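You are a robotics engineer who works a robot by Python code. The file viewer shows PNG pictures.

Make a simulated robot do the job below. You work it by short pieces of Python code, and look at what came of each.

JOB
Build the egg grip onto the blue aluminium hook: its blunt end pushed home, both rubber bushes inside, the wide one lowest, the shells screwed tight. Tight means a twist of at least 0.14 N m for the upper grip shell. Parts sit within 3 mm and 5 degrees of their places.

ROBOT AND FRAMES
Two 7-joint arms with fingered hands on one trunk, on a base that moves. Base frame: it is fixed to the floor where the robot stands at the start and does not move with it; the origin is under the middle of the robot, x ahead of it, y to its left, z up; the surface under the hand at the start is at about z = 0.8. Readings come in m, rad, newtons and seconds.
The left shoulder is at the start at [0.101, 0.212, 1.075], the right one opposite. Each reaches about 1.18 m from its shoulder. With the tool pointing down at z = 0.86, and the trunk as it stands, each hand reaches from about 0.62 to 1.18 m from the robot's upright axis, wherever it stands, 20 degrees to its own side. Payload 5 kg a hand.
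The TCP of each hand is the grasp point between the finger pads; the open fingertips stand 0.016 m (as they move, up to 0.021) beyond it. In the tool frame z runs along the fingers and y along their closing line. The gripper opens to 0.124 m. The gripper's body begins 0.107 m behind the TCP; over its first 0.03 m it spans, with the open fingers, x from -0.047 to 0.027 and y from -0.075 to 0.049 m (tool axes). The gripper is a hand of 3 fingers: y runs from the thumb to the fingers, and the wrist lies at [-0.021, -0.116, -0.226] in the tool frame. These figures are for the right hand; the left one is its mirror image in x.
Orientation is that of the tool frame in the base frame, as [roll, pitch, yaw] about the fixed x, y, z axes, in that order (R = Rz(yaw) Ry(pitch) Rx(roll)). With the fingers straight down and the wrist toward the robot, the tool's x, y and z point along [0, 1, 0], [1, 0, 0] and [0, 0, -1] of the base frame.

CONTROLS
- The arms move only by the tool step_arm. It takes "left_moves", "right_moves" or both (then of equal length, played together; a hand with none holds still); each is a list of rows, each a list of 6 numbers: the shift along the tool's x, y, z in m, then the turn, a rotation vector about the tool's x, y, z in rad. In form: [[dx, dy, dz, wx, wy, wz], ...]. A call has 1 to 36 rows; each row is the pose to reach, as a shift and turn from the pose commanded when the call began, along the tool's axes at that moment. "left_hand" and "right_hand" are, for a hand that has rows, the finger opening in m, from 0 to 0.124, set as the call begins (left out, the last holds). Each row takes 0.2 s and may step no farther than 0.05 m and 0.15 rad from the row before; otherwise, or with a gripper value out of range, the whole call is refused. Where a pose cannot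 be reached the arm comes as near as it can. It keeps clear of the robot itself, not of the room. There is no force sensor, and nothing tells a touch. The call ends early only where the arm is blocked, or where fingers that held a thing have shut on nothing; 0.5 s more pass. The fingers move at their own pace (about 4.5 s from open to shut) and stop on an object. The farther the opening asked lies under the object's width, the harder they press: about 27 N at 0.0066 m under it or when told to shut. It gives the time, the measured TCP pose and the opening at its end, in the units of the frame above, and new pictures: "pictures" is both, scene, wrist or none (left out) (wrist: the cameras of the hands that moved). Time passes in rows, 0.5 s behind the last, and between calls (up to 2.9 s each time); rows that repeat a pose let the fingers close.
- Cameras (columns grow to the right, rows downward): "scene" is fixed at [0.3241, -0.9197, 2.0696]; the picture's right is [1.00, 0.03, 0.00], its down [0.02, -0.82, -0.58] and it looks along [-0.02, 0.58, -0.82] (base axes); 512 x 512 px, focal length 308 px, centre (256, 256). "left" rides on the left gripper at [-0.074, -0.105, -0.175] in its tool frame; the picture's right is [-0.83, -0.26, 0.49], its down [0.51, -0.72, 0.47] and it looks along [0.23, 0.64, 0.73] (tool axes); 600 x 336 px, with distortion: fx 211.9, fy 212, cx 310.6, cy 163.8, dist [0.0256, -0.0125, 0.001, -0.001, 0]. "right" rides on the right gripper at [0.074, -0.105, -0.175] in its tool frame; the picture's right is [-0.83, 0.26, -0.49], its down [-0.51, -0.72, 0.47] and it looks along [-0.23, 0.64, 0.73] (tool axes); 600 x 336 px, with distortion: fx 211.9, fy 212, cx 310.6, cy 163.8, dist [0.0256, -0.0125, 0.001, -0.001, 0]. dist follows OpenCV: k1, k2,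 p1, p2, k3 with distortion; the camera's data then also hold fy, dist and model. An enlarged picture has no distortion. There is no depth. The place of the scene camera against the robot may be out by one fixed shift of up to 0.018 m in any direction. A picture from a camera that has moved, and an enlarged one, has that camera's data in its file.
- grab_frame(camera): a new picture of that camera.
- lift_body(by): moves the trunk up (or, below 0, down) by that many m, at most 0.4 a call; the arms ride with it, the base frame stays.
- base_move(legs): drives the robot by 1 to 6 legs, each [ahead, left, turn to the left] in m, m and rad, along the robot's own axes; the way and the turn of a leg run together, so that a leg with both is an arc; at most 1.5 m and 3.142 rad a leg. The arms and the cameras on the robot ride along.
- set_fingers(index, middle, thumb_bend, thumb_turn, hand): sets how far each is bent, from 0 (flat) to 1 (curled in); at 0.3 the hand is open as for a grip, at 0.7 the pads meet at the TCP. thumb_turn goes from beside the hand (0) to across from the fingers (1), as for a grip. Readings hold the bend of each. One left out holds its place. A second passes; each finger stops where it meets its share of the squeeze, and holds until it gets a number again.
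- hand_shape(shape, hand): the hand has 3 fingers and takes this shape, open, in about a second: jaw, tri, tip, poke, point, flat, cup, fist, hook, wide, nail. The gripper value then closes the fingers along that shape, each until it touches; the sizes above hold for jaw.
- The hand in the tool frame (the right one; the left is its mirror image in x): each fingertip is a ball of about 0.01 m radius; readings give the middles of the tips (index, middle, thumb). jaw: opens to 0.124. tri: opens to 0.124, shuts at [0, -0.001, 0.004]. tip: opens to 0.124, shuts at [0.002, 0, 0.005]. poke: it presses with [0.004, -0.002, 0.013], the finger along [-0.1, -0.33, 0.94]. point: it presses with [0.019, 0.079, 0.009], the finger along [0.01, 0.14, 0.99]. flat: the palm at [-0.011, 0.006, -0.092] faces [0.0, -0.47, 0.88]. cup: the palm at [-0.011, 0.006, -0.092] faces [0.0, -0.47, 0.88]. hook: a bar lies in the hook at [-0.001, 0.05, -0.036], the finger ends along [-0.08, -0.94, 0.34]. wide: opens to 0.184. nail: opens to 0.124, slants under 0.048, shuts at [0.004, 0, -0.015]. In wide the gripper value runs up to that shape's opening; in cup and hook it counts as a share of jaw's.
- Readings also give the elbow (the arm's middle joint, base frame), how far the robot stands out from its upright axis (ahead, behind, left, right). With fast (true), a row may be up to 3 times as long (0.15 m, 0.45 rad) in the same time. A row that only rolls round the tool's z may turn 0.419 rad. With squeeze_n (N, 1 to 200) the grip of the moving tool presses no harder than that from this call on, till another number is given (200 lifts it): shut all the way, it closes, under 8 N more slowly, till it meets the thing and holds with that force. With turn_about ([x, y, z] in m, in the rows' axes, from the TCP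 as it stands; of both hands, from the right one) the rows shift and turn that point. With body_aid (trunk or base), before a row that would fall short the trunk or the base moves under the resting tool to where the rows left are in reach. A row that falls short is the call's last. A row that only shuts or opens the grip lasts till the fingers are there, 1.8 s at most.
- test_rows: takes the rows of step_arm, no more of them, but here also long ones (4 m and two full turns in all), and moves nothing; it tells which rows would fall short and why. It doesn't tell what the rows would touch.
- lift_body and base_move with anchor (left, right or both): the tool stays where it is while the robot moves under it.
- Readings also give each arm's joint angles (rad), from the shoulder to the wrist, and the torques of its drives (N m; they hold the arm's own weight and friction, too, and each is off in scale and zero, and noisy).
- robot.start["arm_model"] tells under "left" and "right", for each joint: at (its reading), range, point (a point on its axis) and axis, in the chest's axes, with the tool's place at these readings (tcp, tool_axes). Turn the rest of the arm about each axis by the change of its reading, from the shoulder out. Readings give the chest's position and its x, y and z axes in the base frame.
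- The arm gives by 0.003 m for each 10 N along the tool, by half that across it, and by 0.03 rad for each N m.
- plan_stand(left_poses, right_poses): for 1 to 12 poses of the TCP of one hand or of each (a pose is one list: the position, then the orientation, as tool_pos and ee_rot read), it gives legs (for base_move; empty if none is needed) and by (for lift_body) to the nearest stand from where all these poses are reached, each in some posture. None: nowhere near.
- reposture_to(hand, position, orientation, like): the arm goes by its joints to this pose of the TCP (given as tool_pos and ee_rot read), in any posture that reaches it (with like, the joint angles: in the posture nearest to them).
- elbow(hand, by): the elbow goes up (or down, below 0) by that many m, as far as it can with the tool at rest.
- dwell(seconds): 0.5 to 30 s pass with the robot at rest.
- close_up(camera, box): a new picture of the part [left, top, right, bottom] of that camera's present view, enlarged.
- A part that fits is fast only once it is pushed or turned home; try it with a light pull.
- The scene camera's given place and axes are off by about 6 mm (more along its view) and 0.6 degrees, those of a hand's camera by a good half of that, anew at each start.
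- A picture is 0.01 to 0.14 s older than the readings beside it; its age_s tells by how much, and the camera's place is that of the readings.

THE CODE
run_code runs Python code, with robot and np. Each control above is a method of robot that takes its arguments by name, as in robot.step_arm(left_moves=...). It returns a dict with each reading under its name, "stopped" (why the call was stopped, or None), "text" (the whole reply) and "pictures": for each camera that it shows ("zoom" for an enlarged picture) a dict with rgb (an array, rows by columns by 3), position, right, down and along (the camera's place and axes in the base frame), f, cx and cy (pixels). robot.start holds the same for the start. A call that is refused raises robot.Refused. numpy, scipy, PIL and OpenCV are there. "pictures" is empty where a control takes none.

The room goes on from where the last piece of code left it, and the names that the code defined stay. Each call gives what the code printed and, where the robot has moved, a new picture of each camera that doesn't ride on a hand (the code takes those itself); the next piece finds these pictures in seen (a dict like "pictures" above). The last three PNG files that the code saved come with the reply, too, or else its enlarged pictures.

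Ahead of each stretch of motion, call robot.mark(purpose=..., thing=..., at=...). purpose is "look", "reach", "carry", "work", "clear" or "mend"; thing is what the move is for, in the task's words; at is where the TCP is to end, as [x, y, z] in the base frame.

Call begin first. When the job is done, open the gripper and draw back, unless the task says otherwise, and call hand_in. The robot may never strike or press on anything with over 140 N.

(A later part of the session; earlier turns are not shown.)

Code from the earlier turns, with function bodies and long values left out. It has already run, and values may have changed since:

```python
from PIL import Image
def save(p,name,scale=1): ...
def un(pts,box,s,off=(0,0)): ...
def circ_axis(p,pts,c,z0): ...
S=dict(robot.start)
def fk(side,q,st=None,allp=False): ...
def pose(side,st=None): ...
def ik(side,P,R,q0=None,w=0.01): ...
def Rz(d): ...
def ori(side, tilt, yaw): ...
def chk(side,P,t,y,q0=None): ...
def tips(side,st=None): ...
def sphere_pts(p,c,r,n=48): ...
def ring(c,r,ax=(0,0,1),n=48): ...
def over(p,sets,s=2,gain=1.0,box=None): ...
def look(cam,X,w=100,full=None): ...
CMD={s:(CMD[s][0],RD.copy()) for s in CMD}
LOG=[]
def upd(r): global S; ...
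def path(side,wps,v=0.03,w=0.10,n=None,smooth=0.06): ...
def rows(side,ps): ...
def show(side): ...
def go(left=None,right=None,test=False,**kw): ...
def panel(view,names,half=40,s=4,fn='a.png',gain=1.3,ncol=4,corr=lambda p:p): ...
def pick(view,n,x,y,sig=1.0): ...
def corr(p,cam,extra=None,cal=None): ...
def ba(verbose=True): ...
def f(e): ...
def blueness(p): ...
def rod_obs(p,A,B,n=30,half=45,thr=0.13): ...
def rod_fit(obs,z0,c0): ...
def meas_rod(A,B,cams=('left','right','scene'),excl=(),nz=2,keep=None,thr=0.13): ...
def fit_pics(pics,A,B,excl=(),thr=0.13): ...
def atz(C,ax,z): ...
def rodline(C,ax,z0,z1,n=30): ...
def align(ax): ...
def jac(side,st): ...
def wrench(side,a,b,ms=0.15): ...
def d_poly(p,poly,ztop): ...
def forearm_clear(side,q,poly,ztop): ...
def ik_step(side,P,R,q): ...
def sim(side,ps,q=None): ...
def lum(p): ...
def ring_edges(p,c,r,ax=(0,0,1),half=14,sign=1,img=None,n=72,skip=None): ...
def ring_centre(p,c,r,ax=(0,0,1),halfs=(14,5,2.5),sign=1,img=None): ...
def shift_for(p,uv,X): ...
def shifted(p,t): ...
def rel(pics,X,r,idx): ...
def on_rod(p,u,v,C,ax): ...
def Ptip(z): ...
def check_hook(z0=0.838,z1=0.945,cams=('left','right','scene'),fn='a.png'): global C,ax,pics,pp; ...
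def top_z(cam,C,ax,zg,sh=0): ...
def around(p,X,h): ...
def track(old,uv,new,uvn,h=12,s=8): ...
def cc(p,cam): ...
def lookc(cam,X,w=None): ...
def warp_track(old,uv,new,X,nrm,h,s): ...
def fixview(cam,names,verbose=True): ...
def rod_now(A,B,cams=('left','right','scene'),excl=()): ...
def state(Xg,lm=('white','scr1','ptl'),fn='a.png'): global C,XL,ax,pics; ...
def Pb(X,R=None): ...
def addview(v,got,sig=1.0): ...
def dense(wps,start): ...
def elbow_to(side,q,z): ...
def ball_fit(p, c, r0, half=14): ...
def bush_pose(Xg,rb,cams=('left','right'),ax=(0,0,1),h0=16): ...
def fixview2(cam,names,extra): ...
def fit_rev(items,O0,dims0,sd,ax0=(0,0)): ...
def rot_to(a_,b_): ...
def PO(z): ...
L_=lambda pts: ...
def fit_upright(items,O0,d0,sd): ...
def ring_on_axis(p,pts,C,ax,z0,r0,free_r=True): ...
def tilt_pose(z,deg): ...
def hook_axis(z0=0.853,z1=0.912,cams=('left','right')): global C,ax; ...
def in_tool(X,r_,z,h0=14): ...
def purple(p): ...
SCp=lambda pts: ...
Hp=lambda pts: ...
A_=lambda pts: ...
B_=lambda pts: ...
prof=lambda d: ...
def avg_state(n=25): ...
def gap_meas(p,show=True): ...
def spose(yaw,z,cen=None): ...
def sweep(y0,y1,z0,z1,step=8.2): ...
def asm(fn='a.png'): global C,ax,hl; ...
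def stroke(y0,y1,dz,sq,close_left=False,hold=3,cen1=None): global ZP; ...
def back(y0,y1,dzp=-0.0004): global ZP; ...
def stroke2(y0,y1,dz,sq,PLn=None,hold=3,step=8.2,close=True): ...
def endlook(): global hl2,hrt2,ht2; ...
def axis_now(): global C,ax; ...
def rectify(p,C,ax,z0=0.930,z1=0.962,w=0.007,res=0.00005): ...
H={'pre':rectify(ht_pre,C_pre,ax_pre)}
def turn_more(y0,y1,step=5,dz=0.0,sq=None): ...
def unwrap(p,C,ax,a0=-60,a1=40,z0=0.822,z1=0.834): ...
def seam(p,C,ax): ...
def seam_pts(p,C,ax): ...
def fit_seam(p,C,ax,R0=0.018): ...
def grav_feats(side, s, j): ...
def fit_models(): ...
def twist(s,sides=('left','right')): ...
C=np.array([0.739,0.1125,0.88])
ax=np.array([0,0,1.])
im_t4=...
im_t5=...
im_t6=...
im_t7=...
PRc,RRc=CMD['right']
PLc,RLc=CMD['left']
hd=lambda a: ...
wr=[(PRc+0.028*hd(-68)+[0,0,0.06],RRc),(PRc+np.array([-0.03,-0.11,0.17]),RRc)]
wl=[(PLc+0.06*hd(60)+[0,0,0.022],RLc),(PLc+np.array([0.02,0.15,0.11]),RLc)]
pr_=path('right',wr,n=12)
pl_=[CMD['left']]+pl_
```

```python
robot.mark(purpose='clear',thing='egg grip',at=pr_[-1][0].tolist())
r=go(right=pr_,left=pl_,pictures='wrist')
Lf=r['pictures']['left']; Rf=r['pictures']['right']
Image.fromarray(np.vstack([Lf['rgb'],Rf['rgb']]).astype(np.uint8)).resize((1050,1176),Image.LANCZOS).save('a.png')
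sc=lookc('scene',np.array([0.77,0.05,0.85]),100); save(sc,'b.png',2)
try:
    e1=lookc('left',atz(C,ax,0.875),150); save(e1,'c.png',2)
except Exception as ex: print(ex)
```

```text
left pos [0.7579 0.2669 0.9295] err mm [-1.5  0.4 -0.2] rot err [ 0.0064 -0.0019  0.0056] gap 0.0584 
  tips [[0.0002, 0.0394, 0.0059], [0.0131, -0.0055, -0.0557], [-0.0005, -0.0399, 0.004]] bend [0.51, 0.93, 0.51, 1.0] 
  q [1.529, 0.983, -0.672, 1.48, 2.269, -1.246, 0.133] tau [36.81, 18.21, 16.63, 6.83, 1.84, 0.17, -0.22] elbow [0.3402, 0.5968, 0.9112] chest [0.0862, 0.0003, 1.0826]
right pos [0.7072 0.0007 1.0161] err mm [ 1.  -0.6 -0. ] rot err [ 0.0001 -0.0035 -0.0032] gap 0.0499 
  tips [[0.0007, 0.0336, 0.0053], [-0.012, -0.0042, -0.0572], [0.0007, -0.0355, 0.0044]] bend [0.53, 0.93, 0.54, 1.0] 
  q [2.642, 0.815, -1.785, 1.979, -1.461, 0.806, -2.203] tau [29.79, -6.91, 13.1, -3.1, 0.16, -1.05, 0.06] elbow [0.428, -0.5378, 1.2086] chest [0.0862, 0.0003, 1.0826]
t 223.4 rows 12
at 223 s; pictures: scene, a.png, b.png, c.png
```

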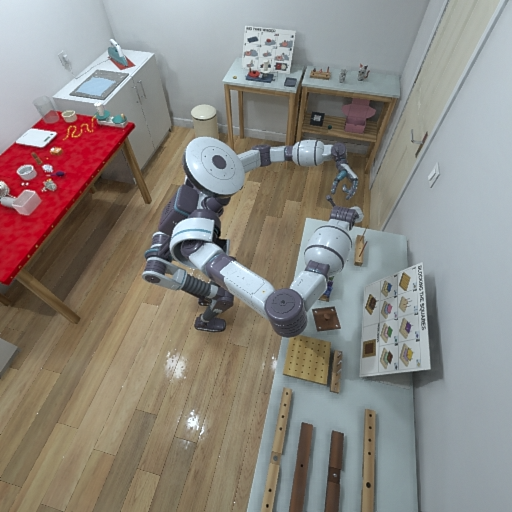

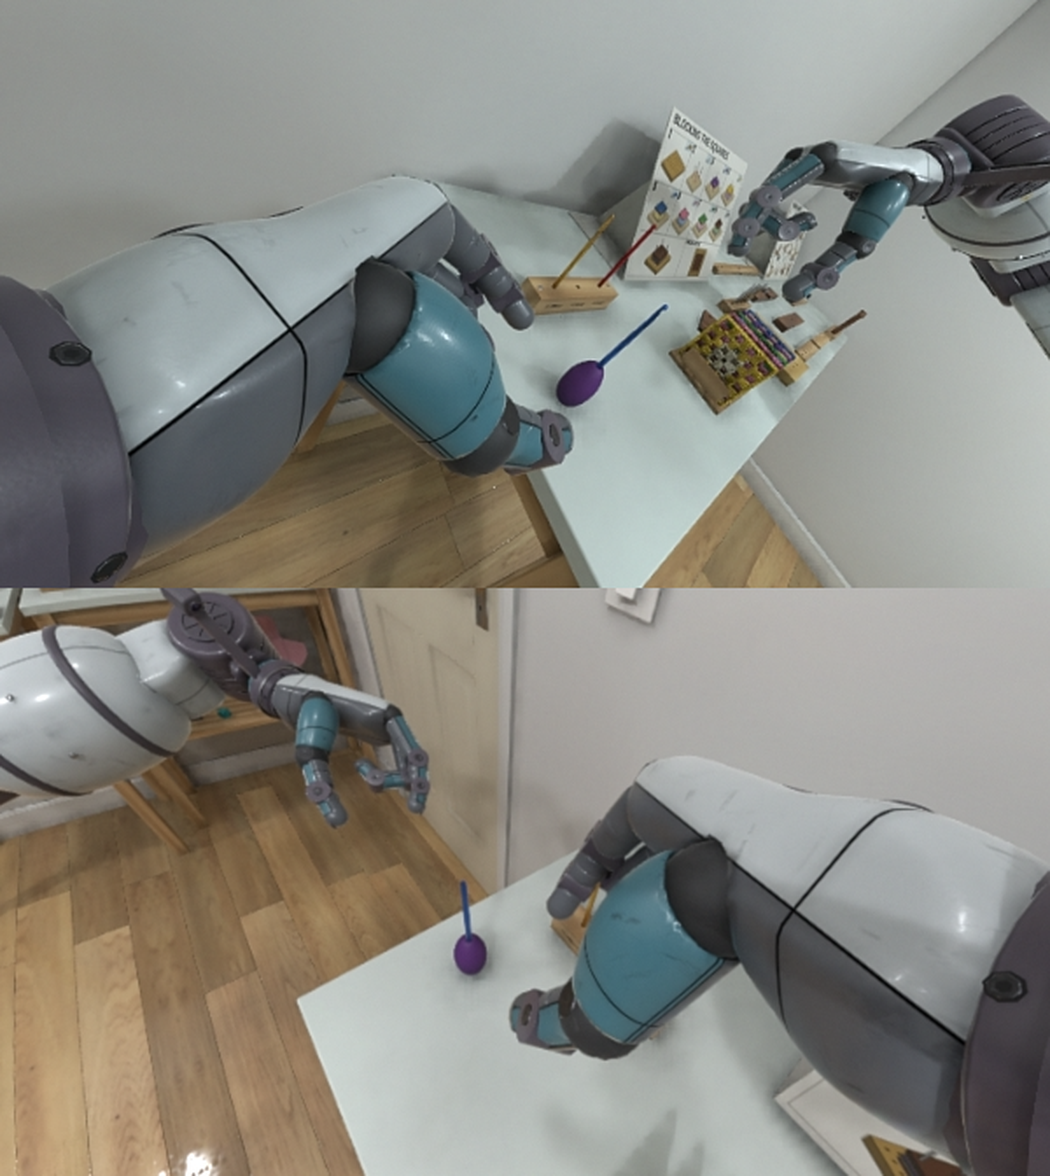

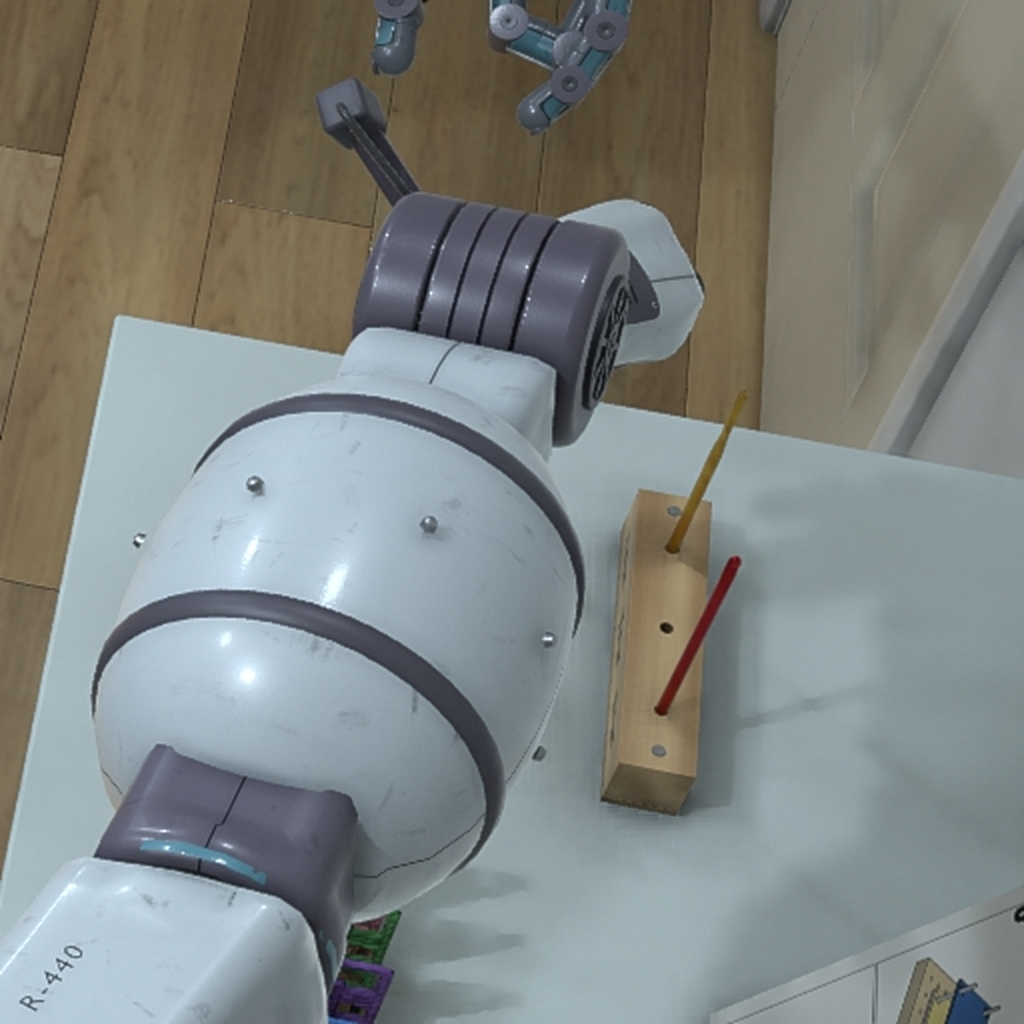

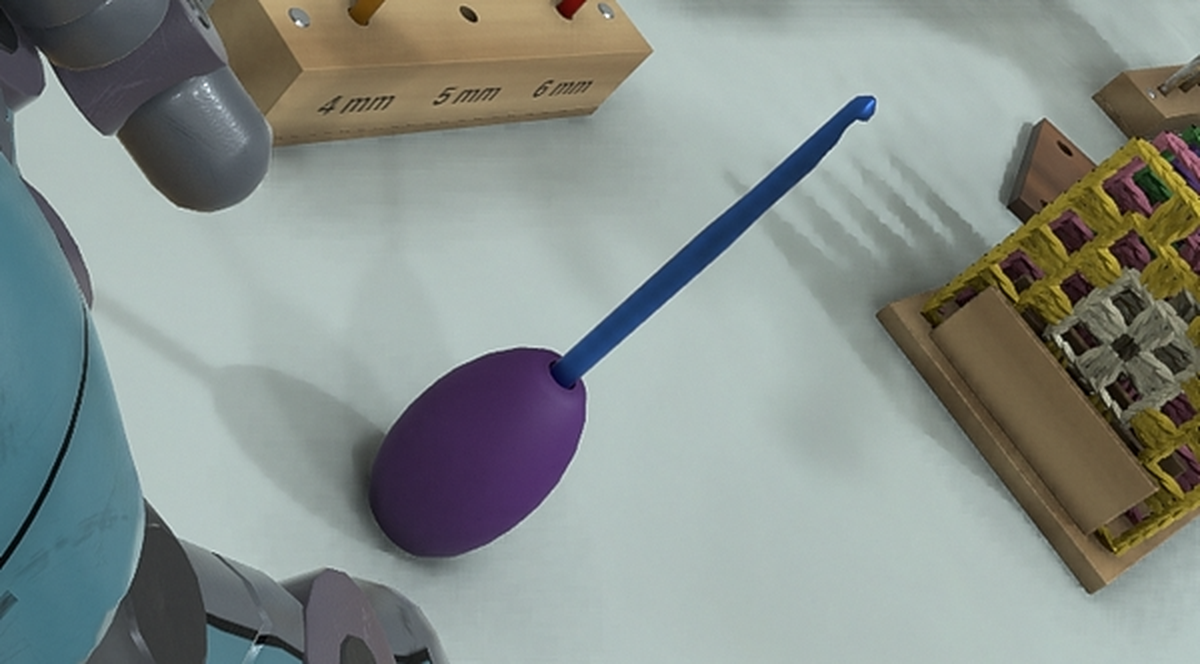

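Request:
hand_in()

```text
Handed in.
```

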